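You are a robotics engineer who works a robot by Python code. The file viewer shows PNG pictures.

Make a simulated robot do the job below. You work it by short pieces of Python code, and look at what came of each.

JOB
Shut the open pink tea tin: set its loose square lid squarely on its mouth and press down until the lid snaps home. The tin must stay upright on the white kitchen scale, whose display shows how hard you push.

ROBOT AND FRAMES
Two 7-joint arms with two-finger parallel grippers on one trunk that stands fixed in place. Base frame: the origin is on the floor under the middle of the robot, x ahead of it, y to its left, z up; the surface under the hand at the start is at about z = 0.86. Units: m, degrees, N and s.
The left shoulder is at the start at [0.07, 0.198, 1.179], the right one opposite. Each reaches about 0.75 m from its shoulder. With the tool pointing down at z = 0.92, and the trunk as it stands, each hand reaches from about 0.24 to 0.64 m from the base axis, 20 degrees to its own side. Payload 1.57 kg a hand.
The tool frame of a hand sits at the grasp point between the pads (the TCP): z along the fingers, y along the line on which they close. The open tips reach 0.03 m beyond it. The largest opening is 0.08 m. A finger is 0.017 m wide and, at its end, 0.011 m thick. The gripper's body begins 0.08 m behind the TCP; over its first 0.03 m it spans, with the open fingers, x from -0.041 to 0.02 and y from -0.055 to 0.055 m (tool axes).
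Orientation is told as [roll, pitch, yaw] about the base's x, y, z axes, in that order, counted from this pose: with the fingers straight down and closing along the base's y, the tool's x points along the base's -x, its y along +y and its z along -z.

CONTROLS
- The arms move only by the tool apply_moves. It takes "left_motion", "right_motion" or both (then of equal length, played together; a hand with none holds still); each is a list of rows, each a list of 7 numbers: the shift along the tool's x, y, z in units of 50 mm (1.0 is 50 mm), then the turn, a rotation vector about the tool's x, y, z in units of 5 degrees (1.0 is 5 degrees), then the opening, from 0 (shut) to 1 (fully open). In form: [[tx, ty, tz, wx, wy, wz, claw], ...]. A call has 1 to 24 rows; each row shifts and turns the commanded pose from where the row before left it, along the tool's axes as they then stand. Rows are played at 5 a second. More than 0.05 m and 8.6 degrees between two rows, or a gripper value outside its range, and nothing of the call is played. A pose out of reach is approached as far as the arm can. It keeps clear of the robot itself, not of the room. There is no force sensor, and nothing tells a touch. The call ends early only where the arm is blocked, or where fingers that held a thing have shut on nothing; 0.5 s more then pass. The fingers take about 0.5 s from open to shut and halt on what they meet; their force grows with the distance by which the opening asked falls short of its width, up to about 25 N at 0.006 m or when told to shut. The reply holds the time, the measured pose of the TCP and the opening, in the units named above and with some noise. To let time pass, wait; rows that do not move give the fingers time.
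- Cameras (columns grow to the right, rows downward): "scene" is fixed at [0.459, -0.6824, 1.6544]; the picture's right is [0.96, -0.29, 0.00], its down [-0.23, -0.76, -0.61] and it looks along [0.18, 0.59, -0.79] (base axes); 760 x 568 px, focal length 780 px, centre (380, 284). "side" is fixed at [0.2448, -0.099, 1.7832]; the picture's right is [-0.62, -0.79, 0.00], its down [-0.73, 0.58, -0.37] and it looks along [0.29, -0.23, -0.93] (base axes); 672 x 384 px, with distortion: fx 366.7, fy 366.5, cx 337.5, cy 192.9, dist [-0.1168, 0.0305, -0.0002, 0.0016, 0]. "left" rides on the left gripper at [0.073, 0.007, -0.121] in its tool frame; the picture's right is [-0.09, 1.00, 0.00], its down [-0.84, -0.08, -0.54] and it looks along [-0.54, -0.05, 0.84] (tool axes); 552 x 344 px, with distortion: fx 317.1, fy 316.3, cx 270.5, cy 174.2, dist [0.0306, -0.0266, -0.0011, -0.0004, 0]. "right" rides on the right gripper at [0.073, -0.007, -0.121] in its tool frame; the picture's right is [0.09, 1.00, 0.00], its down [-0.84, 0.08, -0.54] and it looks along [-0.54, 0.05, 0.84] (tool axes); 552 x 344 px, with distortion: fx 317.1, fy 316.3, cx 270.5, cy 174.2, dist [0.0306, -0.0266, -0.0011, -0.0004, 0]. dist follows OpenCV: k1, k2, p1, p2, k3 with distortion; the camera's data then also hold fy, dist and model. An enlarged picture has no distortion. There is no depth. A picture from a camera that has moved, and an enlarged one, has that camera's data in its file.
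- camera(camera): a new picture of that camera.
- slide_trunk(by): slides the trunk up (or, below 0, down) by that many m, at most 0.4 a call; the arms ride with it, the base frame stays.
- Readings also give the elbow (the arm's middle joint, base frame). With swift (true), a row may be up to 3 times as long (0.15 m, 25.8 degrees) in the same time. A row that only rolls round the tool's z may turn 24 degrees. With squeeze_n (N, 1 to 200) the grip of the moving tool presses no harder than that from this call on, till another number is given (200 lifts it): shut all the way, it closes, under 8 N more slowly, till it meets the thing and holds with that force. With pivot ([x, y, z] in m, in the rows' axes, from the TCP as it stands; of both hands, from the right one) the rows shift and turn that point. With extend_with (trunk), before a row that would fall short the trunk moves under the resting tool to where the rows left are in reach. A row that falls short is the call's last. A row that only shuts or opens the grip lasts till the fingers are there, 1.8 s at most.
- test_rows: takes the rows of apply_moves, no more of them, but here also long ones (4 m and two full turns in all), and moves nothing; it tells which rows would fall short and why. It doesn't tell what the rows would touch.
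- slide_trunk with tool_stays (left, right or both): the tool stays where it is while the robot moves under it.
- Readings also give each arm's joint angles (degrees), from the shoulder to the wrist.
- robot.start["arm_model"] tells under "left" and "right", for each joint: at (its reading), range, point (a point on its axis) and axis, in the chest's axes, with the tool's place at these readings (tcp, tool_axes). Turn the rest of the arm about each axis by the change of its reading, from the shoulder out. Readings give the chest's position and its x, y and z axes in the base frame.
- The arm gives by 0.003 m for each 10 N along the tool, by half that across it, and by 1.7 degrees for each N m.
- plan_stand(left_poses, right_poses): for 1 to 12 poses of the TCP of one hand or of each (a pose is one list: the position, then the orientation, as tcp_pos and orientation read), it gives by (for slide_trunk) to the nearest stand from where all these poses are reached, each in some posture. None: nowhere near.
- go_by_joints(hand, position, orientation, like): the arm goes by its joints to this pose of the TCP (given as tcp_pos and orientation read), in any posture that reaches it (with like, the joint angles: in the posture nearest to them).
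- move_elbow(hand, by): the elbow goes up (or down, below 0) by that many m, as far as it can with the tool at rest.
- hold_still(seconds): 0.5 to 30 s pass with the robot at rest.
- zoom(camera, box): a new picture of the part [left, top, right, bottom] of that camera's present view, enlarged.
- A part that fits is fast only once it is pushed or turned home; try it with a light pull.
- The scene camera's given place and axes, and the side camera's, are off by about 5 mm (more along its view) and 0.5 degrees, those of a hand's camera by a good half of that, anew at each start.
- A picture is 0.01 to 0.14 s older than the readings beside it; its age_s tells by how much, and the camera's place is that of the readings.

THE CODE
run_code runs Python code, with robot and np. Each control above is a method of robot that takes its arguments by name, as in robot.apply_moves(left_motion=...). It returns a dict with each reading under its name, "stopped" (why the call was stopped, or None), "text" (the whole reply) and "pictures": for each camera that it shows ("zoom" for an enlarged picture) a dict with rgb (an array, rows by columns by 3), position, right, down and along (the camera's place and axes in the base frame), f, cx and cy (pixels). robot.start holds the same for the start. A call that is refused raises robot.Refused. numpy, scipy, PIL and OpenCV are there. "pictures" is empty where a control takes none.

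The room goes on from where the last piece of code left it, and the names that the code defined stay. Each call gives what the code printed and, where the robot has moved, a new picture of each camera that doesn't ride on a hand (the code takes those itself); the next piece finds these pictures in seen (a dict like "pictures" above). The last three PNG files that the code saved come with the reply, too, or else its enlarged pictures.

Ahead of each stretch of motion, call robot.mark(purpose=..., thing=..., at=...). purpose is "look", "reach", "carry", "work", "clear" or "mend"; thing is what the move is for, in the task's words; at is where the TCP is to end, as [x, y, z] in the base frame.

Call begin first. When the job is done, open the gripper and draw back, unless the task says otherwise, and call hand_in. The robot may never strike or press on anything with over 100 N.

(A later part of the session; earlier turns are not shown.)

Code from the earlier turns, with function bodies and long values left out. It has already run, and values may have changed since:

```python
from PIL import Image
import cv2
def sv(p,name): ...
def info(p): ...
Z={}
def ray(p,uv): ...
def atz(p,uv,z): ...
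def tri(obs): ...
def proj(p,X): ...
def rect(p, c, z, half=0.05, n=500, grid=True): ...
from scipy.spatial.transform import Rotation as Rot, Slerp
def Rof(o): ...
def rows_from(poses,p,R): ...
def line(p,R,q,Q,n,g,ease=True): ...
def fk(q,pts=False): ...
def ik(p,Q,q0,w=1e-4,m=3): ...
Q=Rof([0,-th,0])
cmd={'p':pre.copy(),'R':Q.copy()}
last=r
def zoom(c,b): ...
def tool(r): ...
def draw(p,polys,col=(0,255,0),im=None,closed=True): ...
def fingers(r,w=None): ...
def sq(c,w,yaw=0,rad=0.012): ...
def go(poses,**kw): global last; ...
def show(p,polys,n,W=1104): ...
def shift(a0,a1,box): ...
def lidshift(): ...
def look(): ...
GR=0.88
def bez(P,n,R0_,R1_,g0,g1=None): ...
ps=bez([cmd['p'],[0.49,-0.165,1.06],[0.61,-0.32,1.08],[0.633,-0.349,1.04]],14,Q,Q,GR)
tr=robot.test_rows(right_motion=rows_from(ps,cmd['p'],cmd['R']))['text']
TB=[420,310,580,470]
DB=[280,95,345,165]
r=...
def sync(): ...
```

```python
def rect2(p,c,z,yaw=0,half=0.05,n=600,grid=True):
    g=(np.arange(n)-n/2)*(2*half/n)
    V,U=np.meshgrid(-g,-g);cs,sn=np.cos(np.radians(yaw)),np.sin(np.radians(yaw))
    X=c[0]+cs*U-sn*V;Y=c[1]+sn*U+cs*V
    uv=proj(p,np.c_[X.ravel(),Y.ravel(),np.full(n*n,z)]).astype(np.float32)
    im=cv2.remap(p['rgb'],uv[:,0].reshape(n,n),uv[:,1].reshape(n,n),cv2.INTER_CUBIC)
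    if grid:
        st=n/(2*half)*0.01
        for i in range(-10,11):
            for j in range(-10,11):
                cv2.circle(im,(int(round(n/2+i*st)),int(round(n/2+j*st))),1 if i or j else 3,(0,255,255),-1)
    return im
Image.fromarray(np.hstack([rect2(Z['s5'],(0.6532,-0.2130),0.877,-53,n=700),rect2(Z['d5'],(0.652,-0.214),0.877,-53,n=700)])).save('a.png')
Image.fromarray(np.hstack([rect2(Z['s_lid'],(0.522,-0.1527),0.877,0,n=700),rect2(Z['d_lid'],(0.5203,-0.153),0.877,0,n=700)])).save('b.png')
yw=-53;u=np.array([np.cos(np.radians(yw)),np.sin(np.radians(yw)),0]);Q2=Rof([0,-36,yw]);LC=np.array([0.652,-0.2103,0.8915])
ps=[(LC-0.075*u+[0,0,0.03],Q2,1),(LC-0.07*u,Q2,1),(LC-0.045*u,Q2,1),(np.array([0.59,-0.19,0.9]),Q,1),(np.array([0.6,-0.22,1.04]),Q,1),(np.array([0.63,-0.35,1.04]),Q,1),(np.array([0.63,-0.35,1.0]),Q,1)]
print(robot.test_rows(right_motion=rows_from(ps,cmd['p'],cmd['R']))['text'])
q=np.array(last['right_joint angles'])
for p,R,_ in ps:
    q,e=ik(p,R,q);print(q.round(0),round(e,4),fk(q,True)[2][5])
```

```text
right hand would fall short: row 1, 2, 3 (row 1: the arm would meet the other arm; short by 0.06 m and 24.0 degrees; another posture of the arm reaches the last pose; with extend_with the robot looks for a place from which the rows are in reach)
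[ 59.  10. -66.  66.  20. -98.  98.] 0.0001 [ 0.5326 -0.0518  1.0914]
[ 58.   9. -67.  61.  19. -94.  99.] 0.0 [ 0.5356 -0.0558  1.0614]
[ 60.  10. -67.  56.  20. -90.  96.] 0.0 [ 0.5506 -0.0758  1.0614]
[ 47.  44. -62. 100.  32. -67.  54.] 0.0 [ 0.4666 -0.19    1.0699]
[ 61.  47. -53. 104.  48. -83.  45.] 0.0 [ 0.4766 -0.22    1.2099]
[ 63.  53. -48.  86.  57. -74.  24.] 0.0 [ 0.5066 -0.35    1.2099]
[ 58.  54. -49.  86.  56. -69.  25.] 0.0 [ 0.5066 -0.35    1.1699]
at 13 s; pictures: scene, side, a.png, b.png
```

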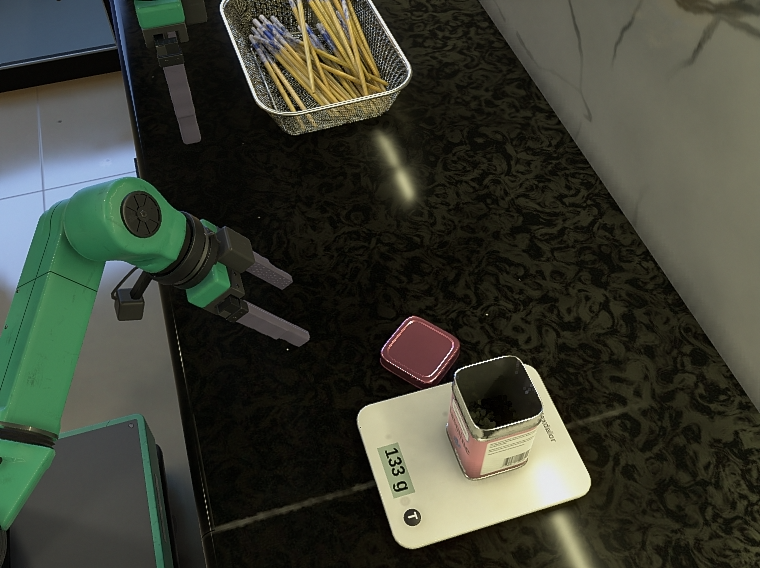

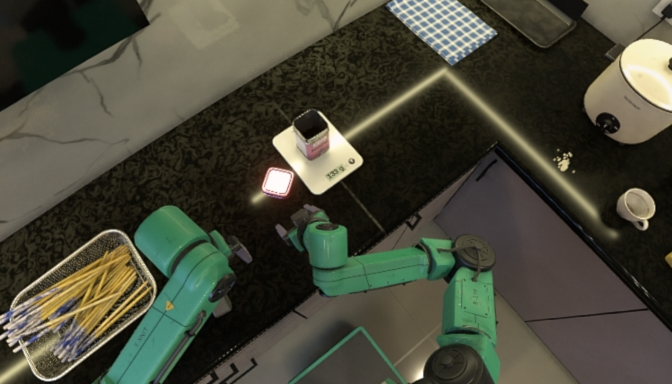

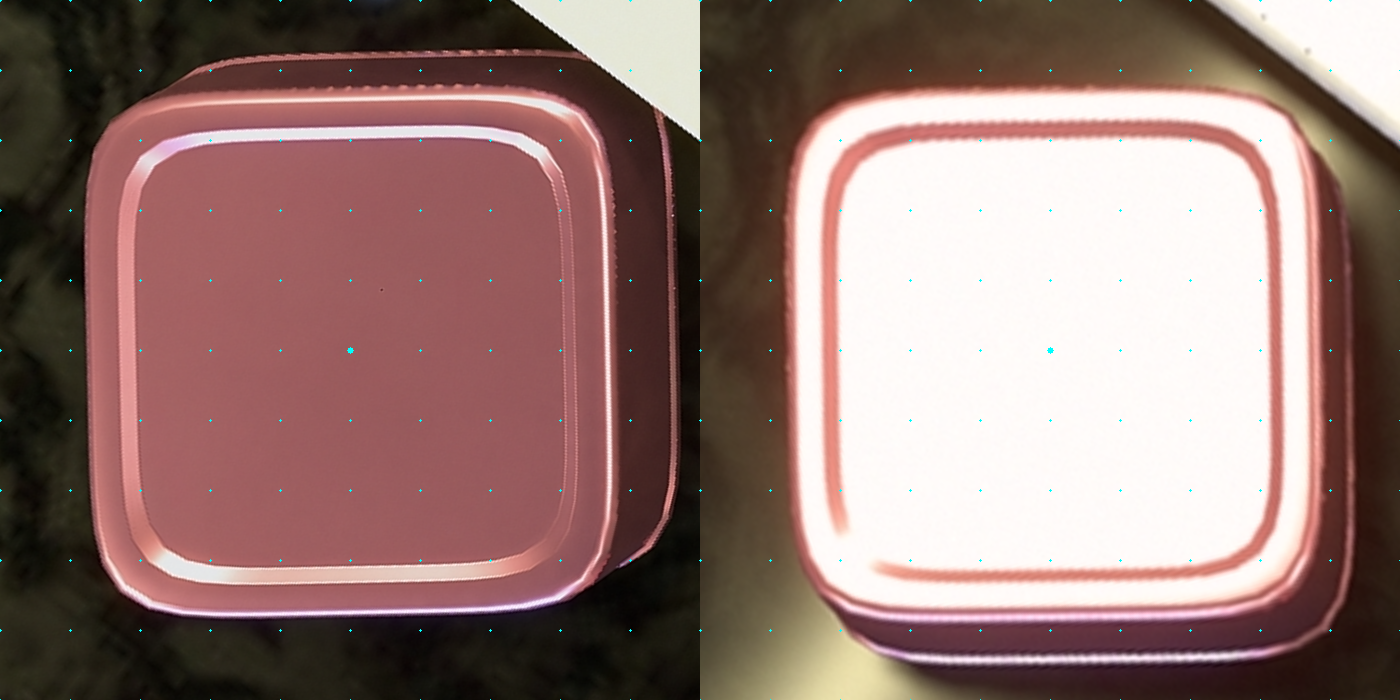

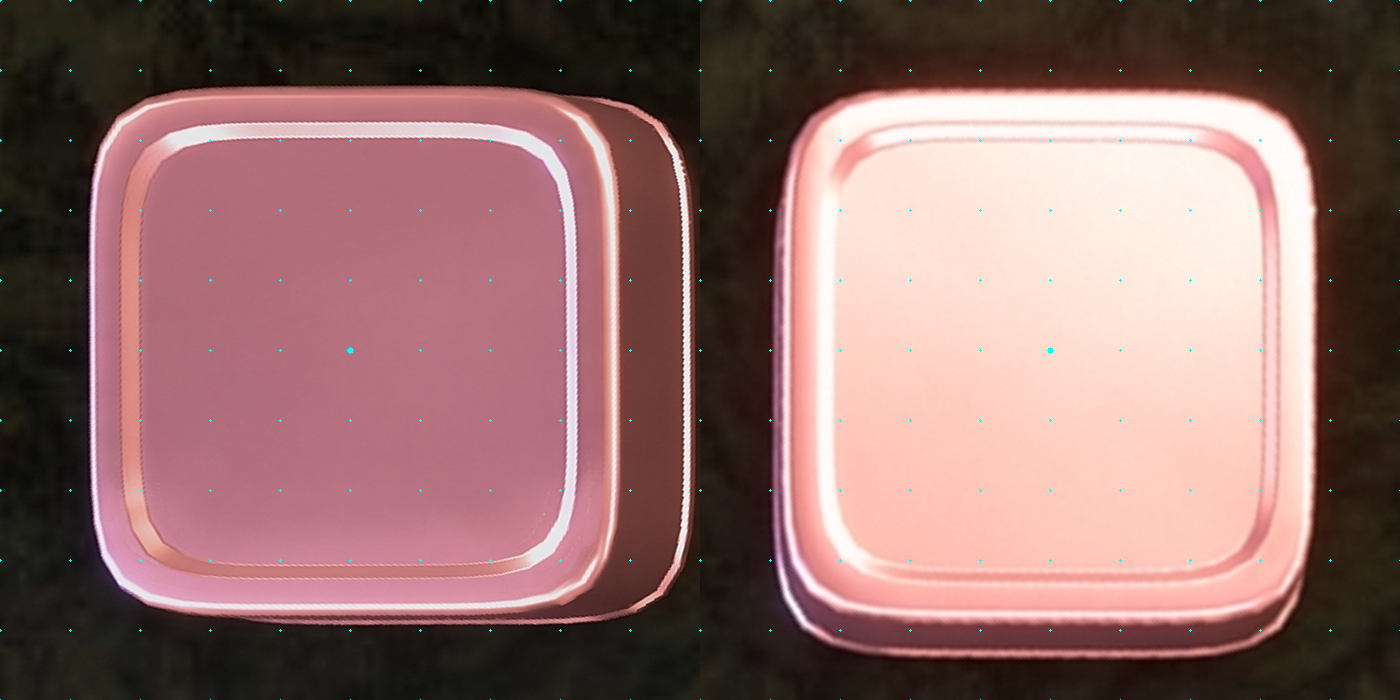

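```python
yw=-52.3;u=np.array([np.cos(np.radians(yw)),np.sin(np.radians(yw)),0]);v=np.array([-u[1],u[0],0]);Q2=Rof([0,-36,yw]);LC=np.array([0.6523,-0.2103,0.8915])
end=LC-0.060*u
ps=bez([cmd['p'],[0.55,-0.18,0.985],end-0.03*u+[0,0,0.04],end],14,cmd['R'],Q2,1)
lp,lR=np.array(last['left_tcp_pos']),Rof(last['left_orientation'])
for d in ([0,0.06,0],[-0.02,0.09,0],[-0.02,0.12,0]):
    lrows=rows_from(line(lp,lR,lp+d,lR,7,1),lp,lR)+[[0,0,0,0,0,0,1]]*7
    print(d,robot.test_rows(right_motion=rows_from(ps,cmd['p'],cmd['R']),left_motion=lrows)['text'])
print(np.array(rows_from(ps,cmd['p'],cmd['R'])))
```

```text
[0, 0.06, 0] every row is in reach
[-0.02, 0.09, 0] every row is in reach
[-0.02, 0.12, 0] every row is in reach
[[-0.0704 -0.005   0.061   0.1778 -0.0019  0.2426  1.    ]
 [-0.1107  0.0048  0.1105  0.2993 -0.0032  0.4084  1.    ]
 [-0.1322  0.0311  0.1608  0.4005 -0.0043  0.5466  1.    ]
 [-0.1334  0.0699  0.2087  0.4815 -0.0052  0.6572  1.    ]
 [-0.1157  0.1124  0.249   0.5423 -0.0059  0.7401  1.    ]
 [-0.0839  0.1481  0.2772  0.5828 -0.0063  0.7954  1.    ]
 [-0.0456  0.1677  0.291   0.6031 -0.0065  0.823   1.    ]
 [-0.0097  0.1666  0.2909  0.6031 -0.0065  0.823   1.    ]
 [ 0.0163  0.1456  0.2788  0.5828 -0.0063  0.7954  1.    ]
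 [ 0.0283  0.1109  0.2572  0.5423 -0.0059  0.7401  1.    ]
 [ 0.0271  0.0716  0.2276  0.4815 -0.0052  0.6572  1.    ]
 [ 0.0176  0.0369  0.19    0.4005 -0.0043  0.5466  1.    ]
 [ 0.0068  0.013   0.1433  0.2993 -0.0032  0.4084  1.    ]
 [ 0.0003  0.0017  0.086   0.1778 -0.0019  0.2426  1.    ]]
at 13 s; pictures: scene, side
```

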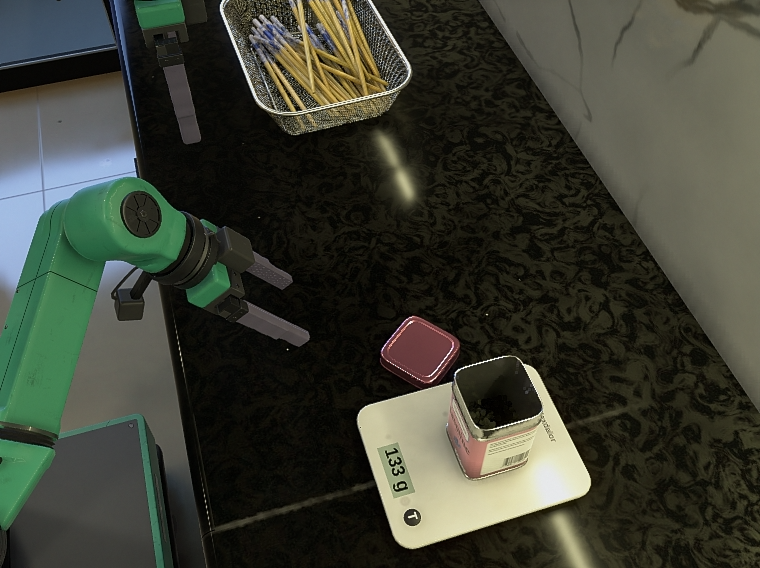

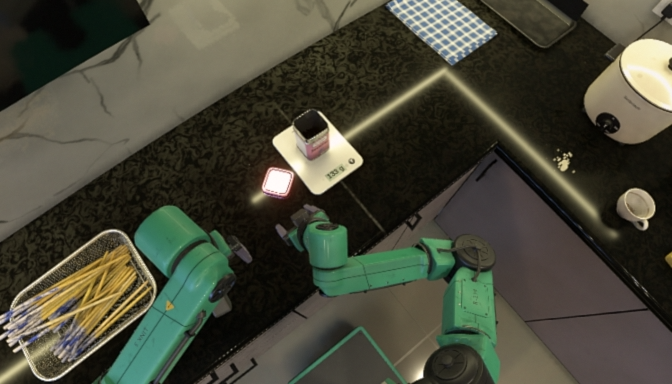

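```python
def go(poses,**kw):
    global last
    rows=rows_from(poses,cmd['p'],cmd['R'])
    r=robot.apply_moves(right_motion=rows,**kw)
    cmd['p'],cmd['R']=poses[-1][0].copy(),poses[-1][1].copy()
    last=r
    print('cmd',cmd['p'],'stopped',r['stopped'],{k:r[k] for k in ['time','right_tcp_pos','right_orientation','right_grip_width','right_joint angles','chest position']})
    if r['stopped']: sync()
    return r
end=LC-0.061*u+[0,0,0.002]
ps=bez([cmd['p'],[0.55,-0.18,0.985],end-0.03*u+[0,0,0.04],end],14,cmd['R'],Q2,1)
lrows=rows_from(line(lp,lR,lp+[-0.02,0.09,0],lR,7,1),lp,lR)+[[0,0,0,0,0,0,1]]*7
robot.mark(purpose='mend',thing='loose square lid',at=(LC-0.051*u).tolist())
r=go(ps,left_motion=lrows)
def look2():
    S=zoom('scene',[335,275,480,400]);D=zoom('side',[236,146,316,226]);H=zoom('right',[160,60,400,210])
    Image.fromarray(np.hstack([rect2(S,(0.653,-0.2124),0.877,yw,half=0.06,n=720),rect2(D,(0.652,-0.214),0.877,yw,half=0.06,n=720)])).save('a.png')
    show(H,[],'b');return S,D,H
S,D,H=look2()
```

```text
cmd [ 0.615  -0.162   0.8935] stopped None {'time': 17.3, 'right_tcp_pos': [0.6172, -0.1618, 0.8922], 'right_orientation': [-0.2, -35.9, -52.4], 'right_grip_width': 0.0802, 'right_joint angles': [56.1, 8.5, -62.9, 60.4, 15.1, -93.2, 95.2], 'chest position': [0.0038, 0.0008, 1.1778]}
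at 17 s; pictures: scene, side, a.png, b.png
```

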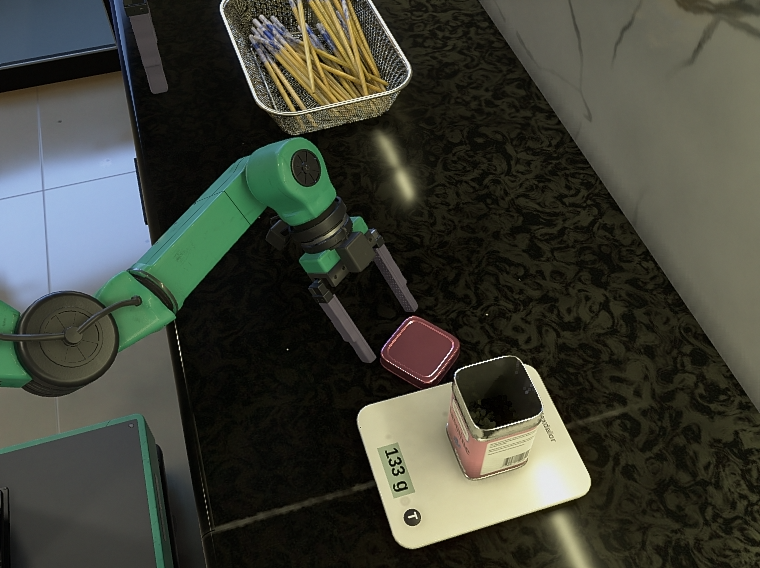

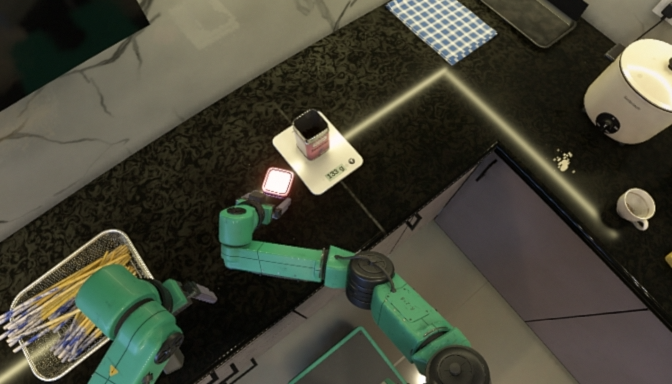

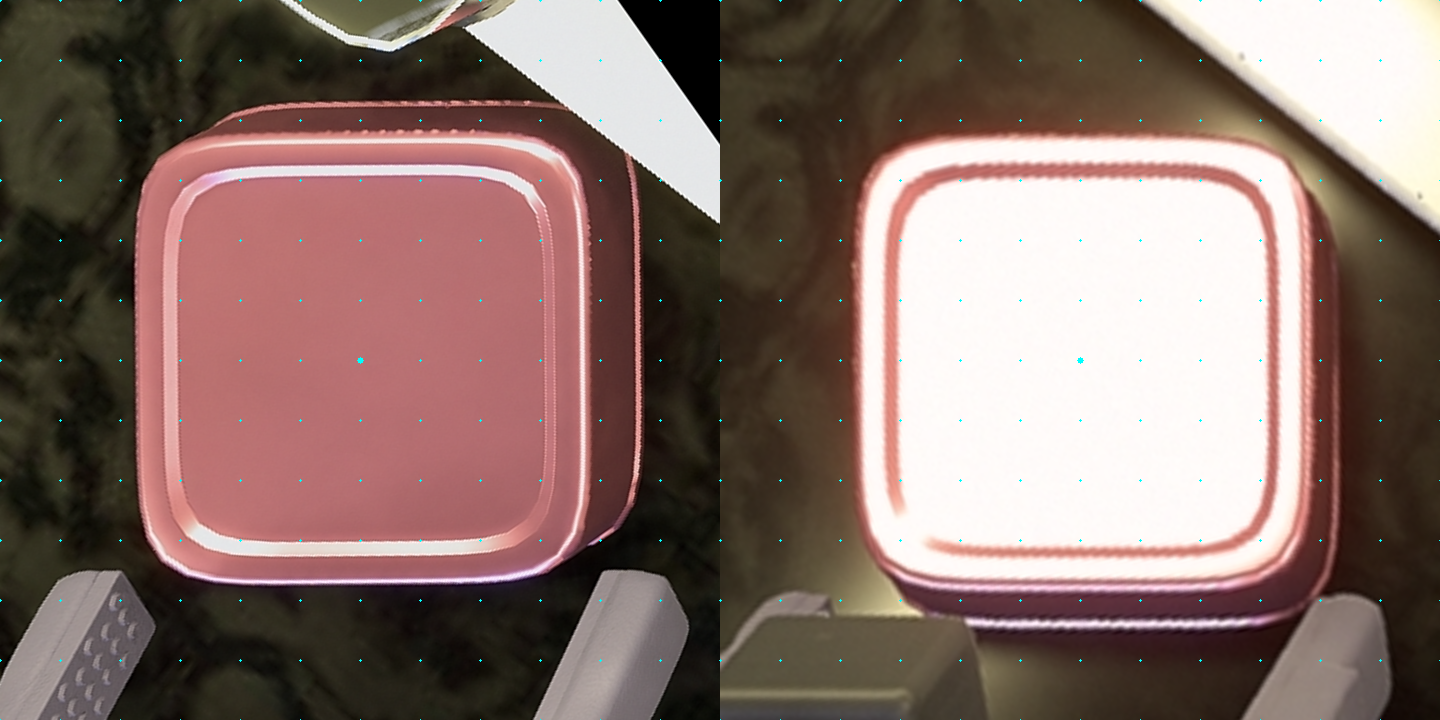

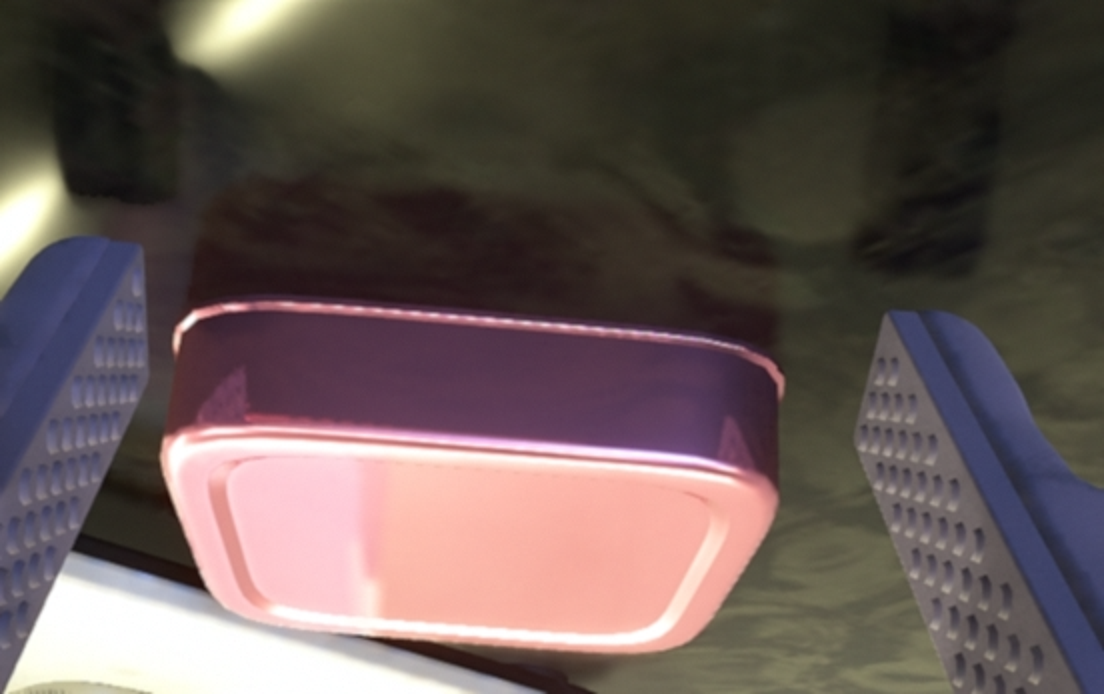

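```python
tgt=cmd['p']+0.010*u-0.0032*v
robot.mark(purpose='mend',thing='loose square lid',at=tgt.tolist())
r=go(line(cmd['p'],Q2,tgt,Q2,3,1))
S0_,D0_,H0_=look2();import shutil;shutil.copy('a.png','c.png')
r=go([(cmd['p'],Q2,0.75)],squeeze_n=4)
S,D,H=look2()
```

```text
cmd [ 0.6186 -0.1719  0.8935] stopped None {'time': 18.2, 'right_tcp_pos': [0.6197, -0.1711, 0.8925], 'right_orientation': [-0.2, -35.9, -52.4], 'right_grip_width': 0.0802, 'right_joint angles': [56.2, 9.6, -62.3, 60.4, 15.3, -92.6, 94.3], 'chest position': [0.0038, 0.0007, 1.1778]}
cmd [ 0.6186 -0.1719  0.8935] stopped None {'time': 19.0, 'right_tcp_pos': [0.6195, -0.1702, 0.8932], 'right_orientation': [0.0, -36.2, -52.5], 'right_grip_width': 0.0741, 'right_joint angles': [56.1, 9.6, -62.5, 60.5, 14.9, -92.5, 94.6], 'chest position': [0.0037, 0.001, 1.1778]}
at 19 s; pictures: scene, side, c.png, a.png, b.png
```

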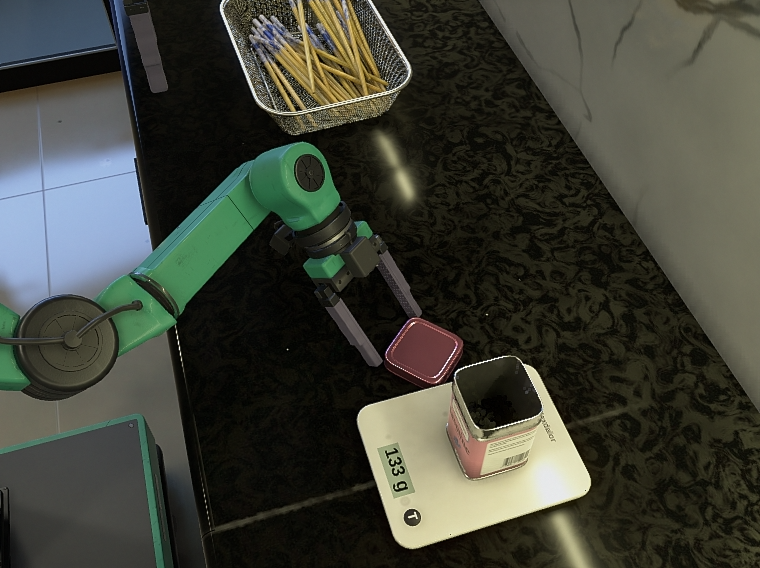

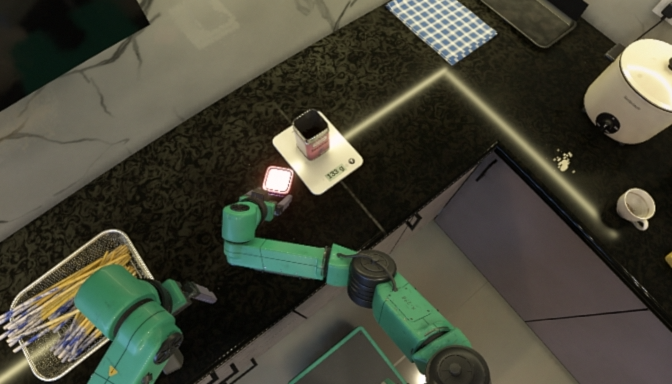

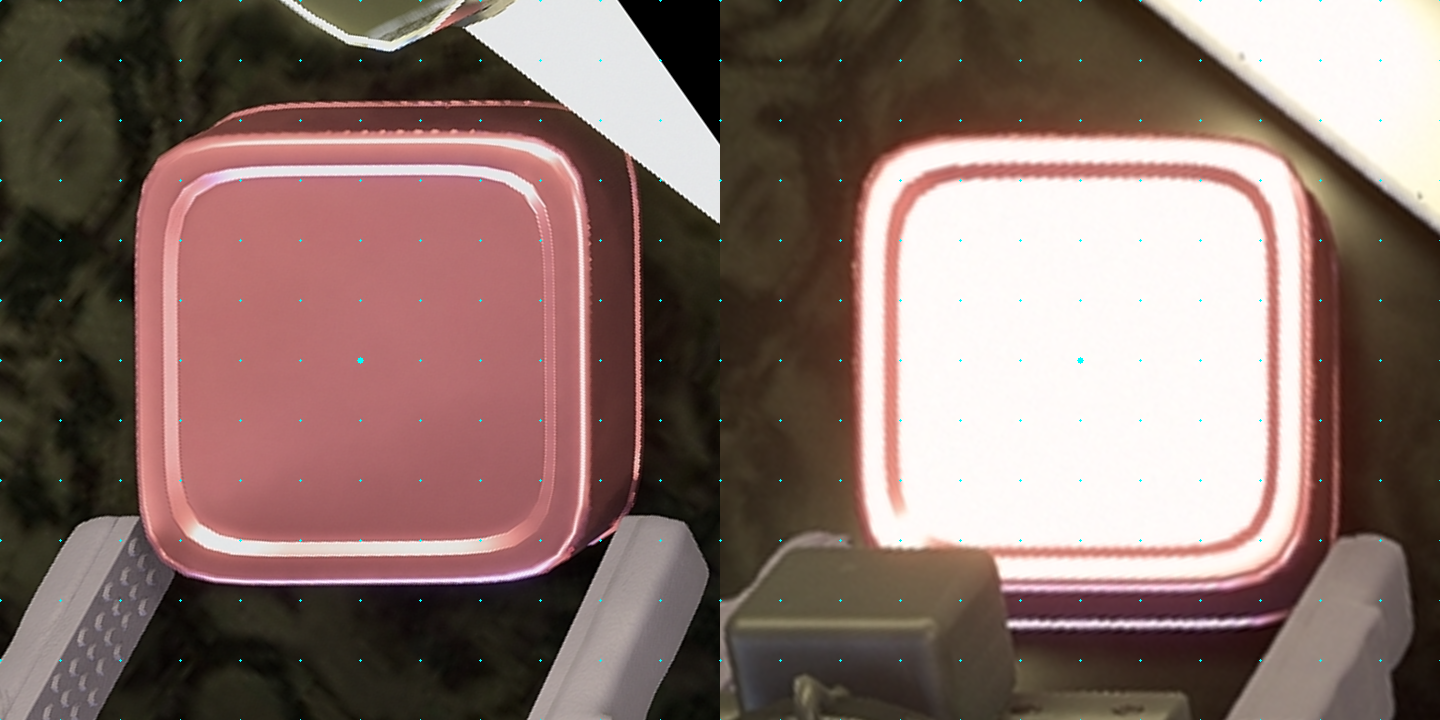

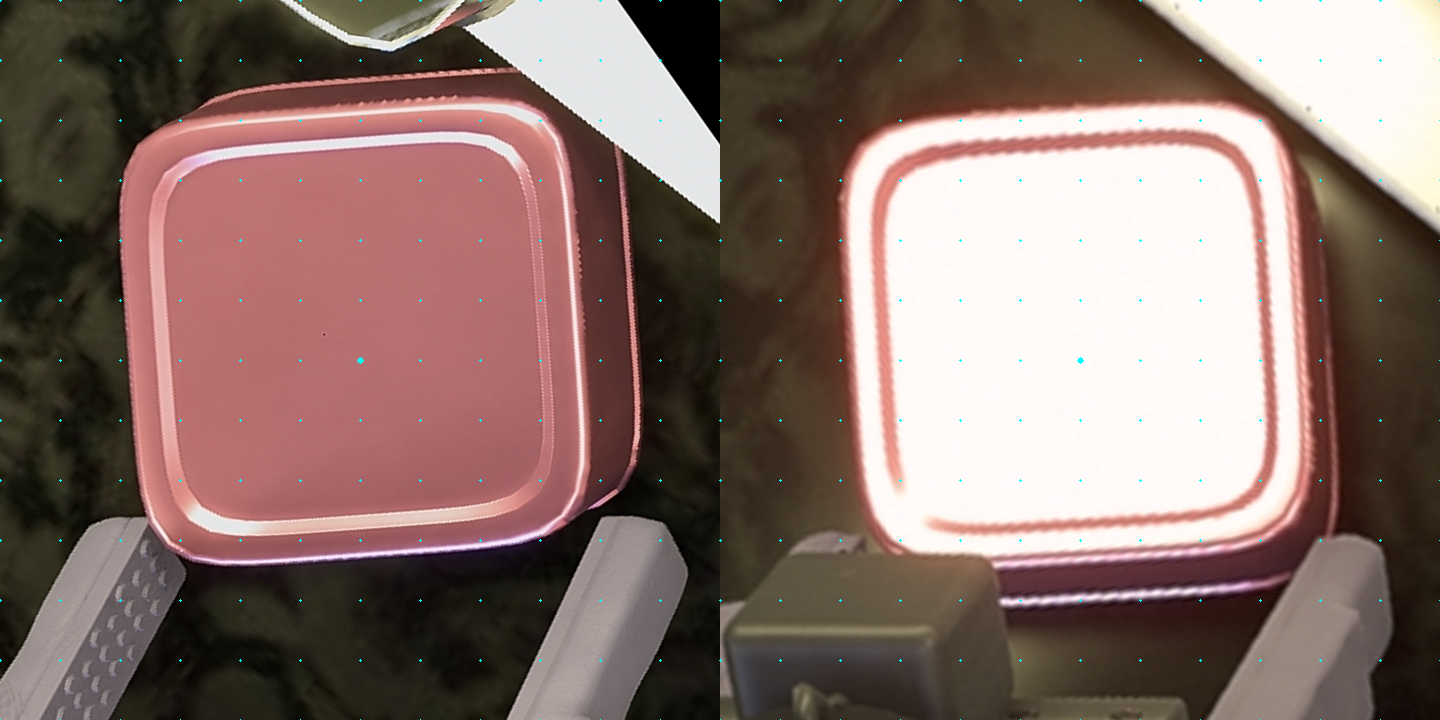

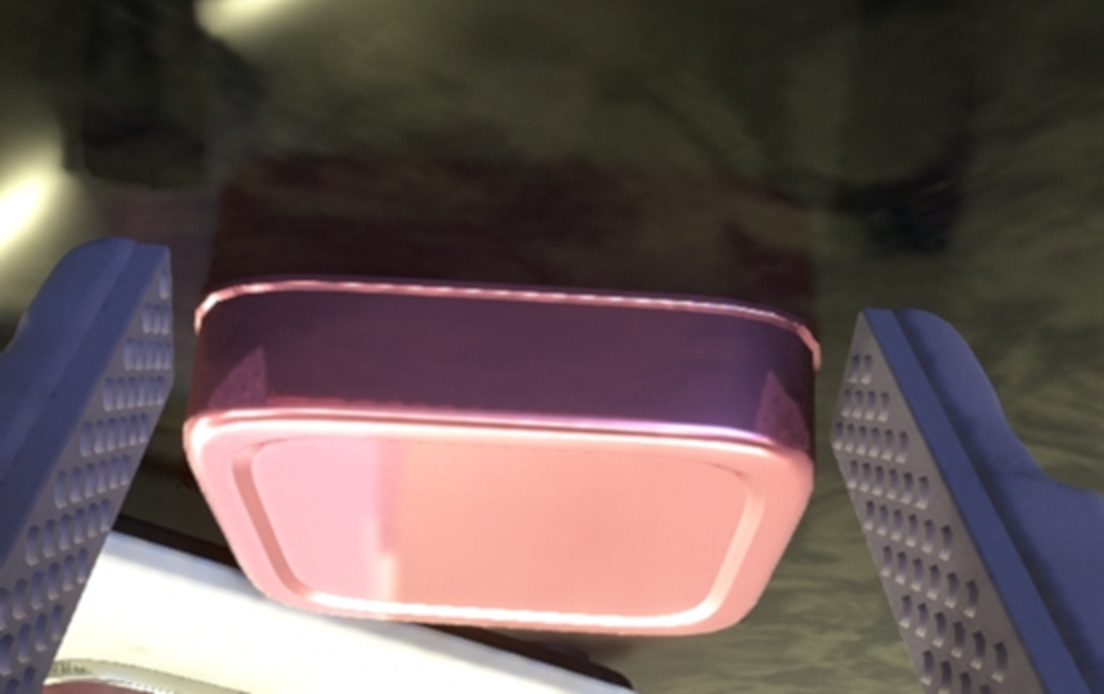

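```python
print('scale shift',shift(S0_['rgb'],S['rgb'],(300,470,600,565)))
tgt=cmd['p']-0.015*u+[0,0,0.001]
robot.mark(purpose='mend',thing='loose square lid',at=tgt.tolist())
r=go(line(cmd['p'],Q2,tgt,Q2,3,0.75))
S,D,H=look2()
```

```text
scale shift (0.952, array([ 1.7379, -0.3294], dtype=float32))
cmd [ 0.6094 -0.16    0.8945] stopped None {'time': 19.9, 'right_tcp_pos': [0.6106, -0.1585, 0.8939], 'right_orientation': [0.0, -36.3, -52.6], 'right_grip_width': 0.0741, 'right_joint angles': [54.8, 9.5, -62.3, 63.5, 14.0, -94.8, 95.8], 'chest position': [0.0037, 0.0009, 1.1778]}
at 20 s; pictures: scene, side, a.png, b.png
```

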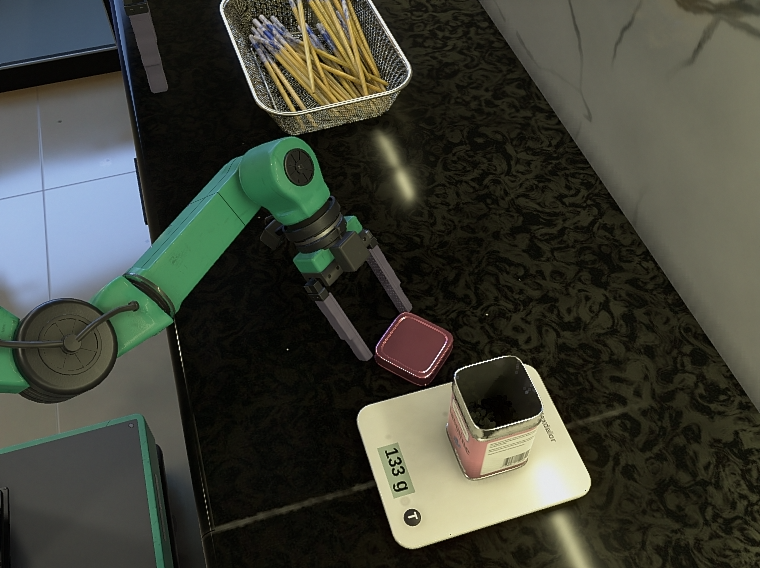

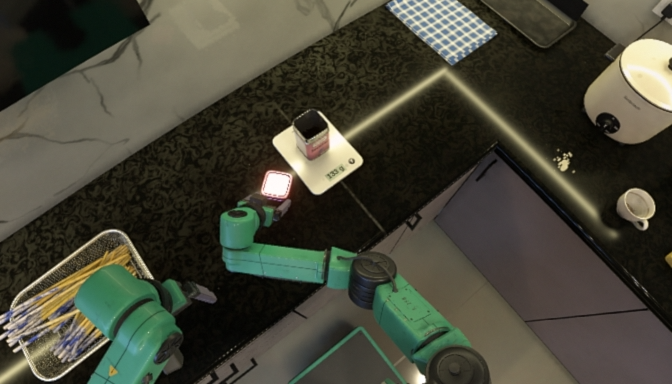

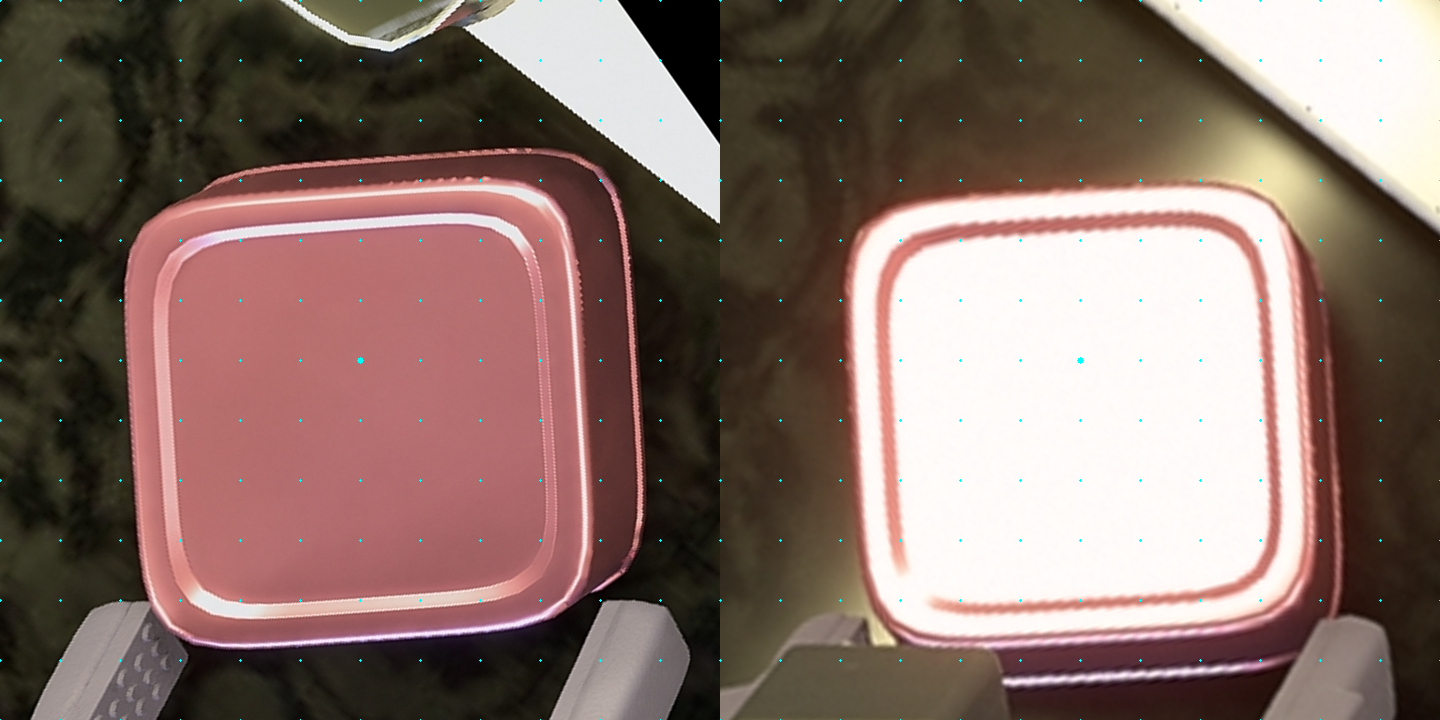

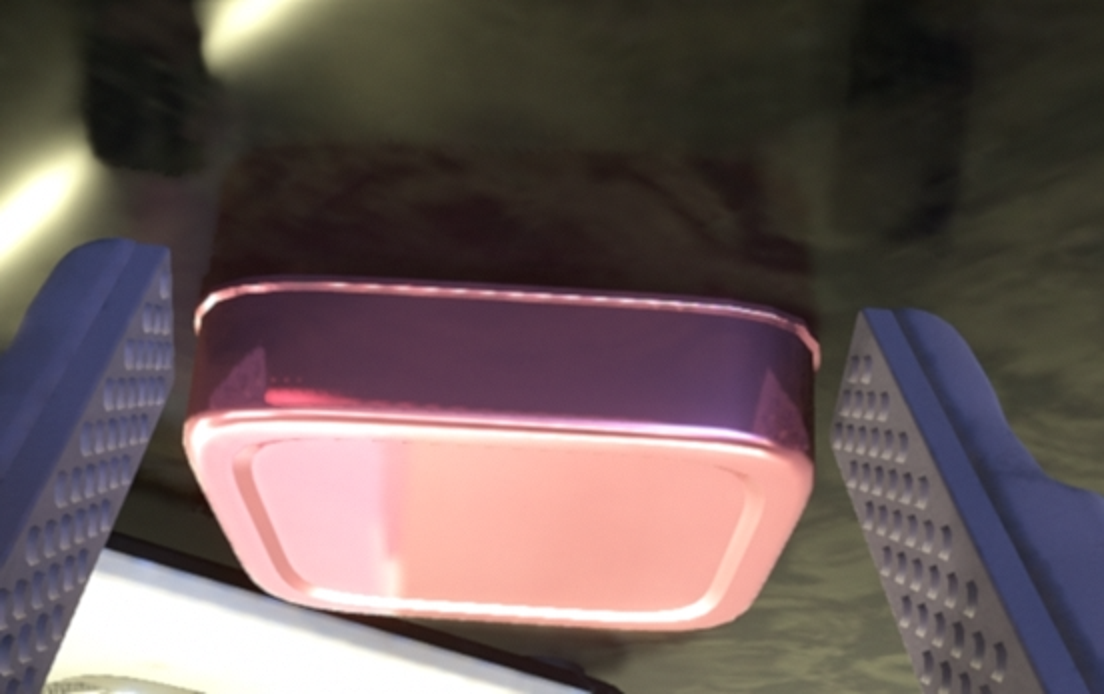

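```python
Hh0=H
def uv_(y): 
    y=np.radians(y);return np.array([np.cos(y),np.sin(y),0]),np.array([-np.sin(y),np.cos(y),0])
c0=cmd['p']+0.0563*u;c1=np.array([0.56,-0.195,cmd['p'][2]+0.004])
ps=[];n=14
for i in range(1,n+1):
    s=i/n;s=0.3*s+0.7*s*s*(3-2*s);y=yw+(-3.0-yw)*s
    c=c0+(c1-c0)*s;c[2]=c0[2]+0.004*min(1,i/2)
    ps.append((c-0.0563*uv_(y)[0],Rof([0,-36,y]),0.75))
tr=robot.test_rows(right_motion=rows_from(ps,cmd['p'],cmd['R']))['text'];print(tr)
if 'short' not in tr:
    robot.mark(purpose='carry',thing='loose square lid',at=ps[-1][0].tolist())
    r=go(ps)
    H=zoom('right',[160,60,400,210]);show(H,[],'b')
    S=zoom('scene',[240,300,400,440]);D=zoom('side',[250,175,335,255])
    Image.fromarray(np.hstack([rect2(S,(0.561,-0.195),0.882,0,half=0.06,n=720),rect2(D,(0.56,-0.196),0.882,0,half=0.06,n=720)])).save('a.png')
```

```text
every row is in reach
cmd [ 0.5038 -0.1921  0.8985] stopped stopped in row 7 (right hand): the held thing left the tool; the commanded pose is now the measured one {'time': 21.5, 'right_tcp_pos': [0.5631, -0.1697, 0.8968], 'right_orientation': [0.2, -36.2, -32.4], 'right_grip_width': 0.0616, 'right_joint angles': [44.1, 28.8, -61.4, 96.4, 14.9, -93.1, 84.9], 'chest position': [0.0032, -0.0005, 1.1794]}
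at 21 s; pictures: scene, side, b.png, a.png
```

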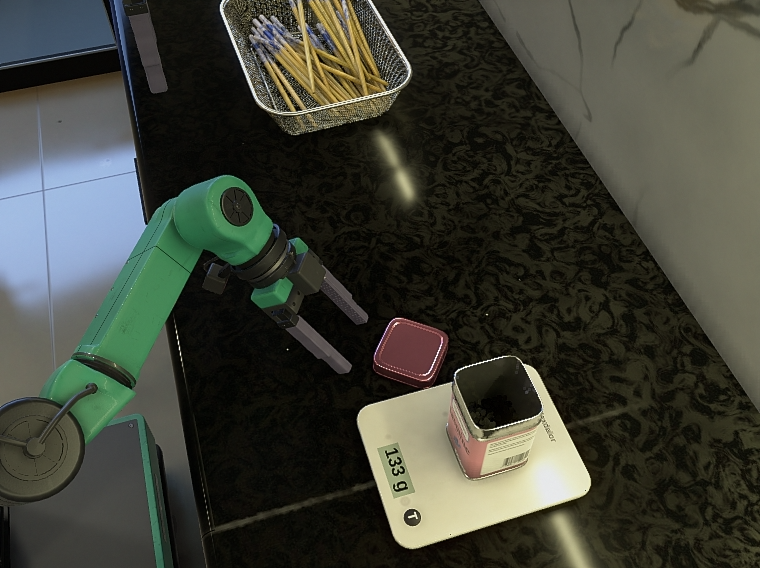

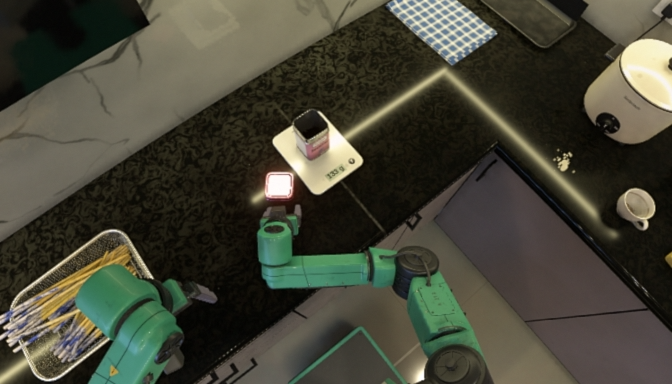

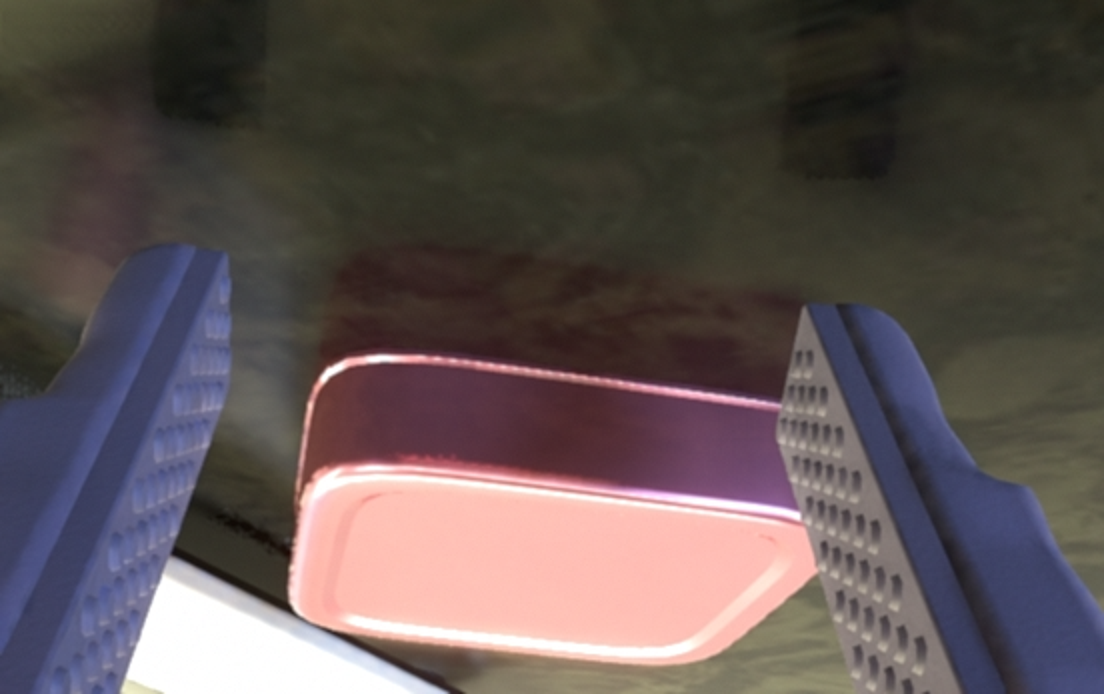

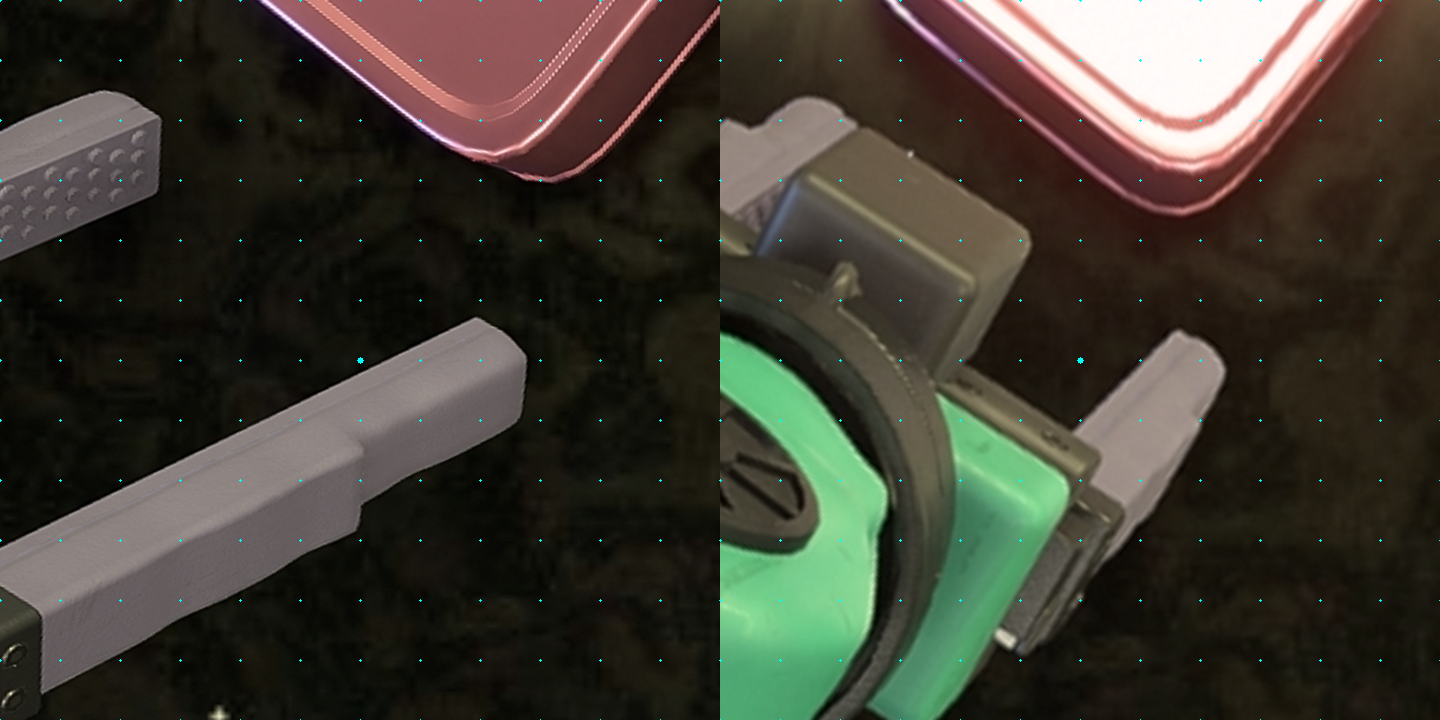

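```python
from scipy.ndimage import map_coordinates, gaussian_filter
from scipy.optimize import minimize
def sup(a,n=6.5,N=120):
    t=np.linspace(0,2*np.pi,N,endpoint=False);r=a/(np.abs(np.cos(t))**n+np.abs(np.sin(t))**n)**(1/n)
    return np.c_[r*np.cos(t),r*np.sin(t),0*t]
S=zoom('scene',[345,295,475,405]);D=zoom('side',[246,152,314,220]);H=zoom('right',[190,90,430,240])
Image.fromarray(np.hstack([rect2(S,(0.6405,-0.2105),0.877,-38,half=0.06,n=720),rect2(D,(0.6395,-0.2112),0.877,-38,half=0.06,n=720)])).save('a.png')
Image.fromarray(rect2(H,(0.6395,-0.208),0.877,-38,half=0.06,n=720)).save('b.png')
Image.fromarray(rect2(H0_,(0.6523,-0.2103),0.877,yw,half=0.06,n=720)).save('c.png')
```

```text
at 21 s; pictures: a.png, b.png, c.png
```

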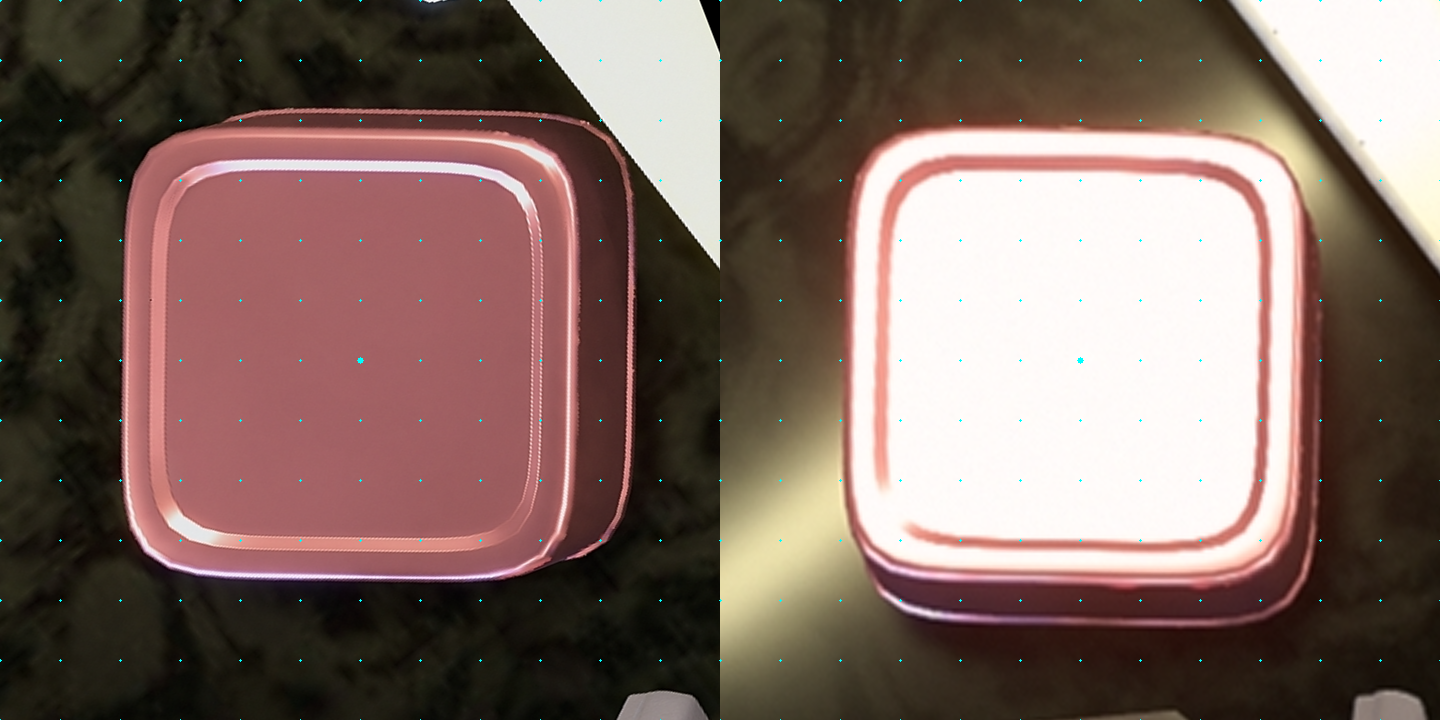

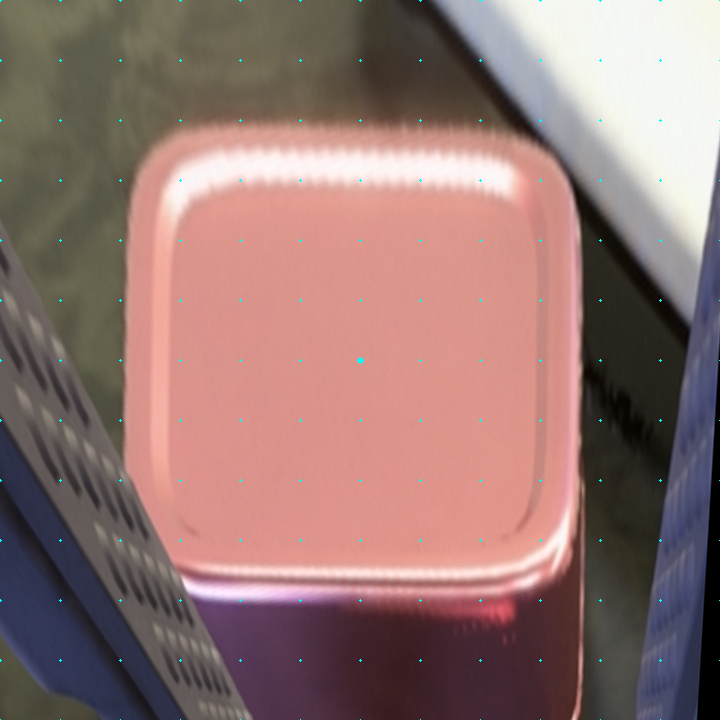

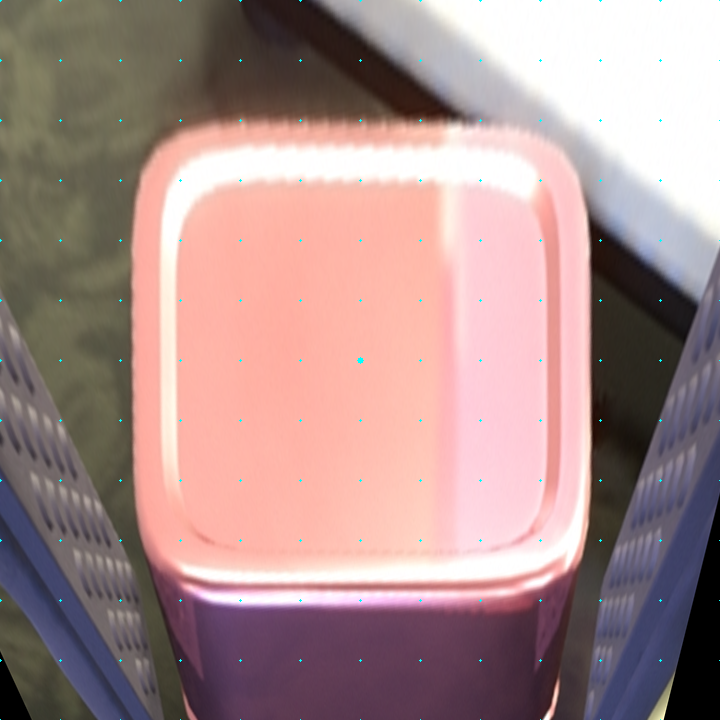

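```python
yw=-38.5;u,v=uv_(yw);Q2=Rof([0,-36,yw]);LC=np.array([0.6412,-0.2071,0.8915])
end=LC-0.055*u
robot.mark(purpose='mend',thing='loose square lid',at=(LC-0.015*u).tolist())
r=go(bez([cmd['p'],end-0.022*u+[0,0,0.001],end],6,cmd['R'],Q2,1))
def look2():
    S=zoom('scene',[335,275,480,400]);D=zoom('side',[236,146,316,226]);H=zoom('right',[160,60,400,210])
    Image.fromarray(np.hstack([rect2(S,(0.6425,-0.2094),0.877,yw,half=0.06,n=720),rect2(D,(0.641,-0.2107),0.877,yw,half=0.06,n=720)])).save('a.png')
    show(H,[],'b');return S,D,H
S,D,H=look2()
d=np.array(last['right_tcp_pos'])-LC;print(d@u,d@v)
```

```text
cmd [ 0.5982 -0.1729  0.8915] stopped None {'time': 23.0, 'right_tcp_pos': [0.5987, -0.1736, 0.8913], 'right_orientation': [-0.4, -36.1, -38.1], 'right_grip_width': 0.0796, 'right_joint angles': [49.3, 21.2, -61.9, 80.9, 15.2, -91.0, 86.1], 'chest position': [0.0046, 0.0006, 1.1797]}
-0.05411508699358783 -0.0002394988025429503
at 23 s; pictures: scene, side, a.png, b.png
```

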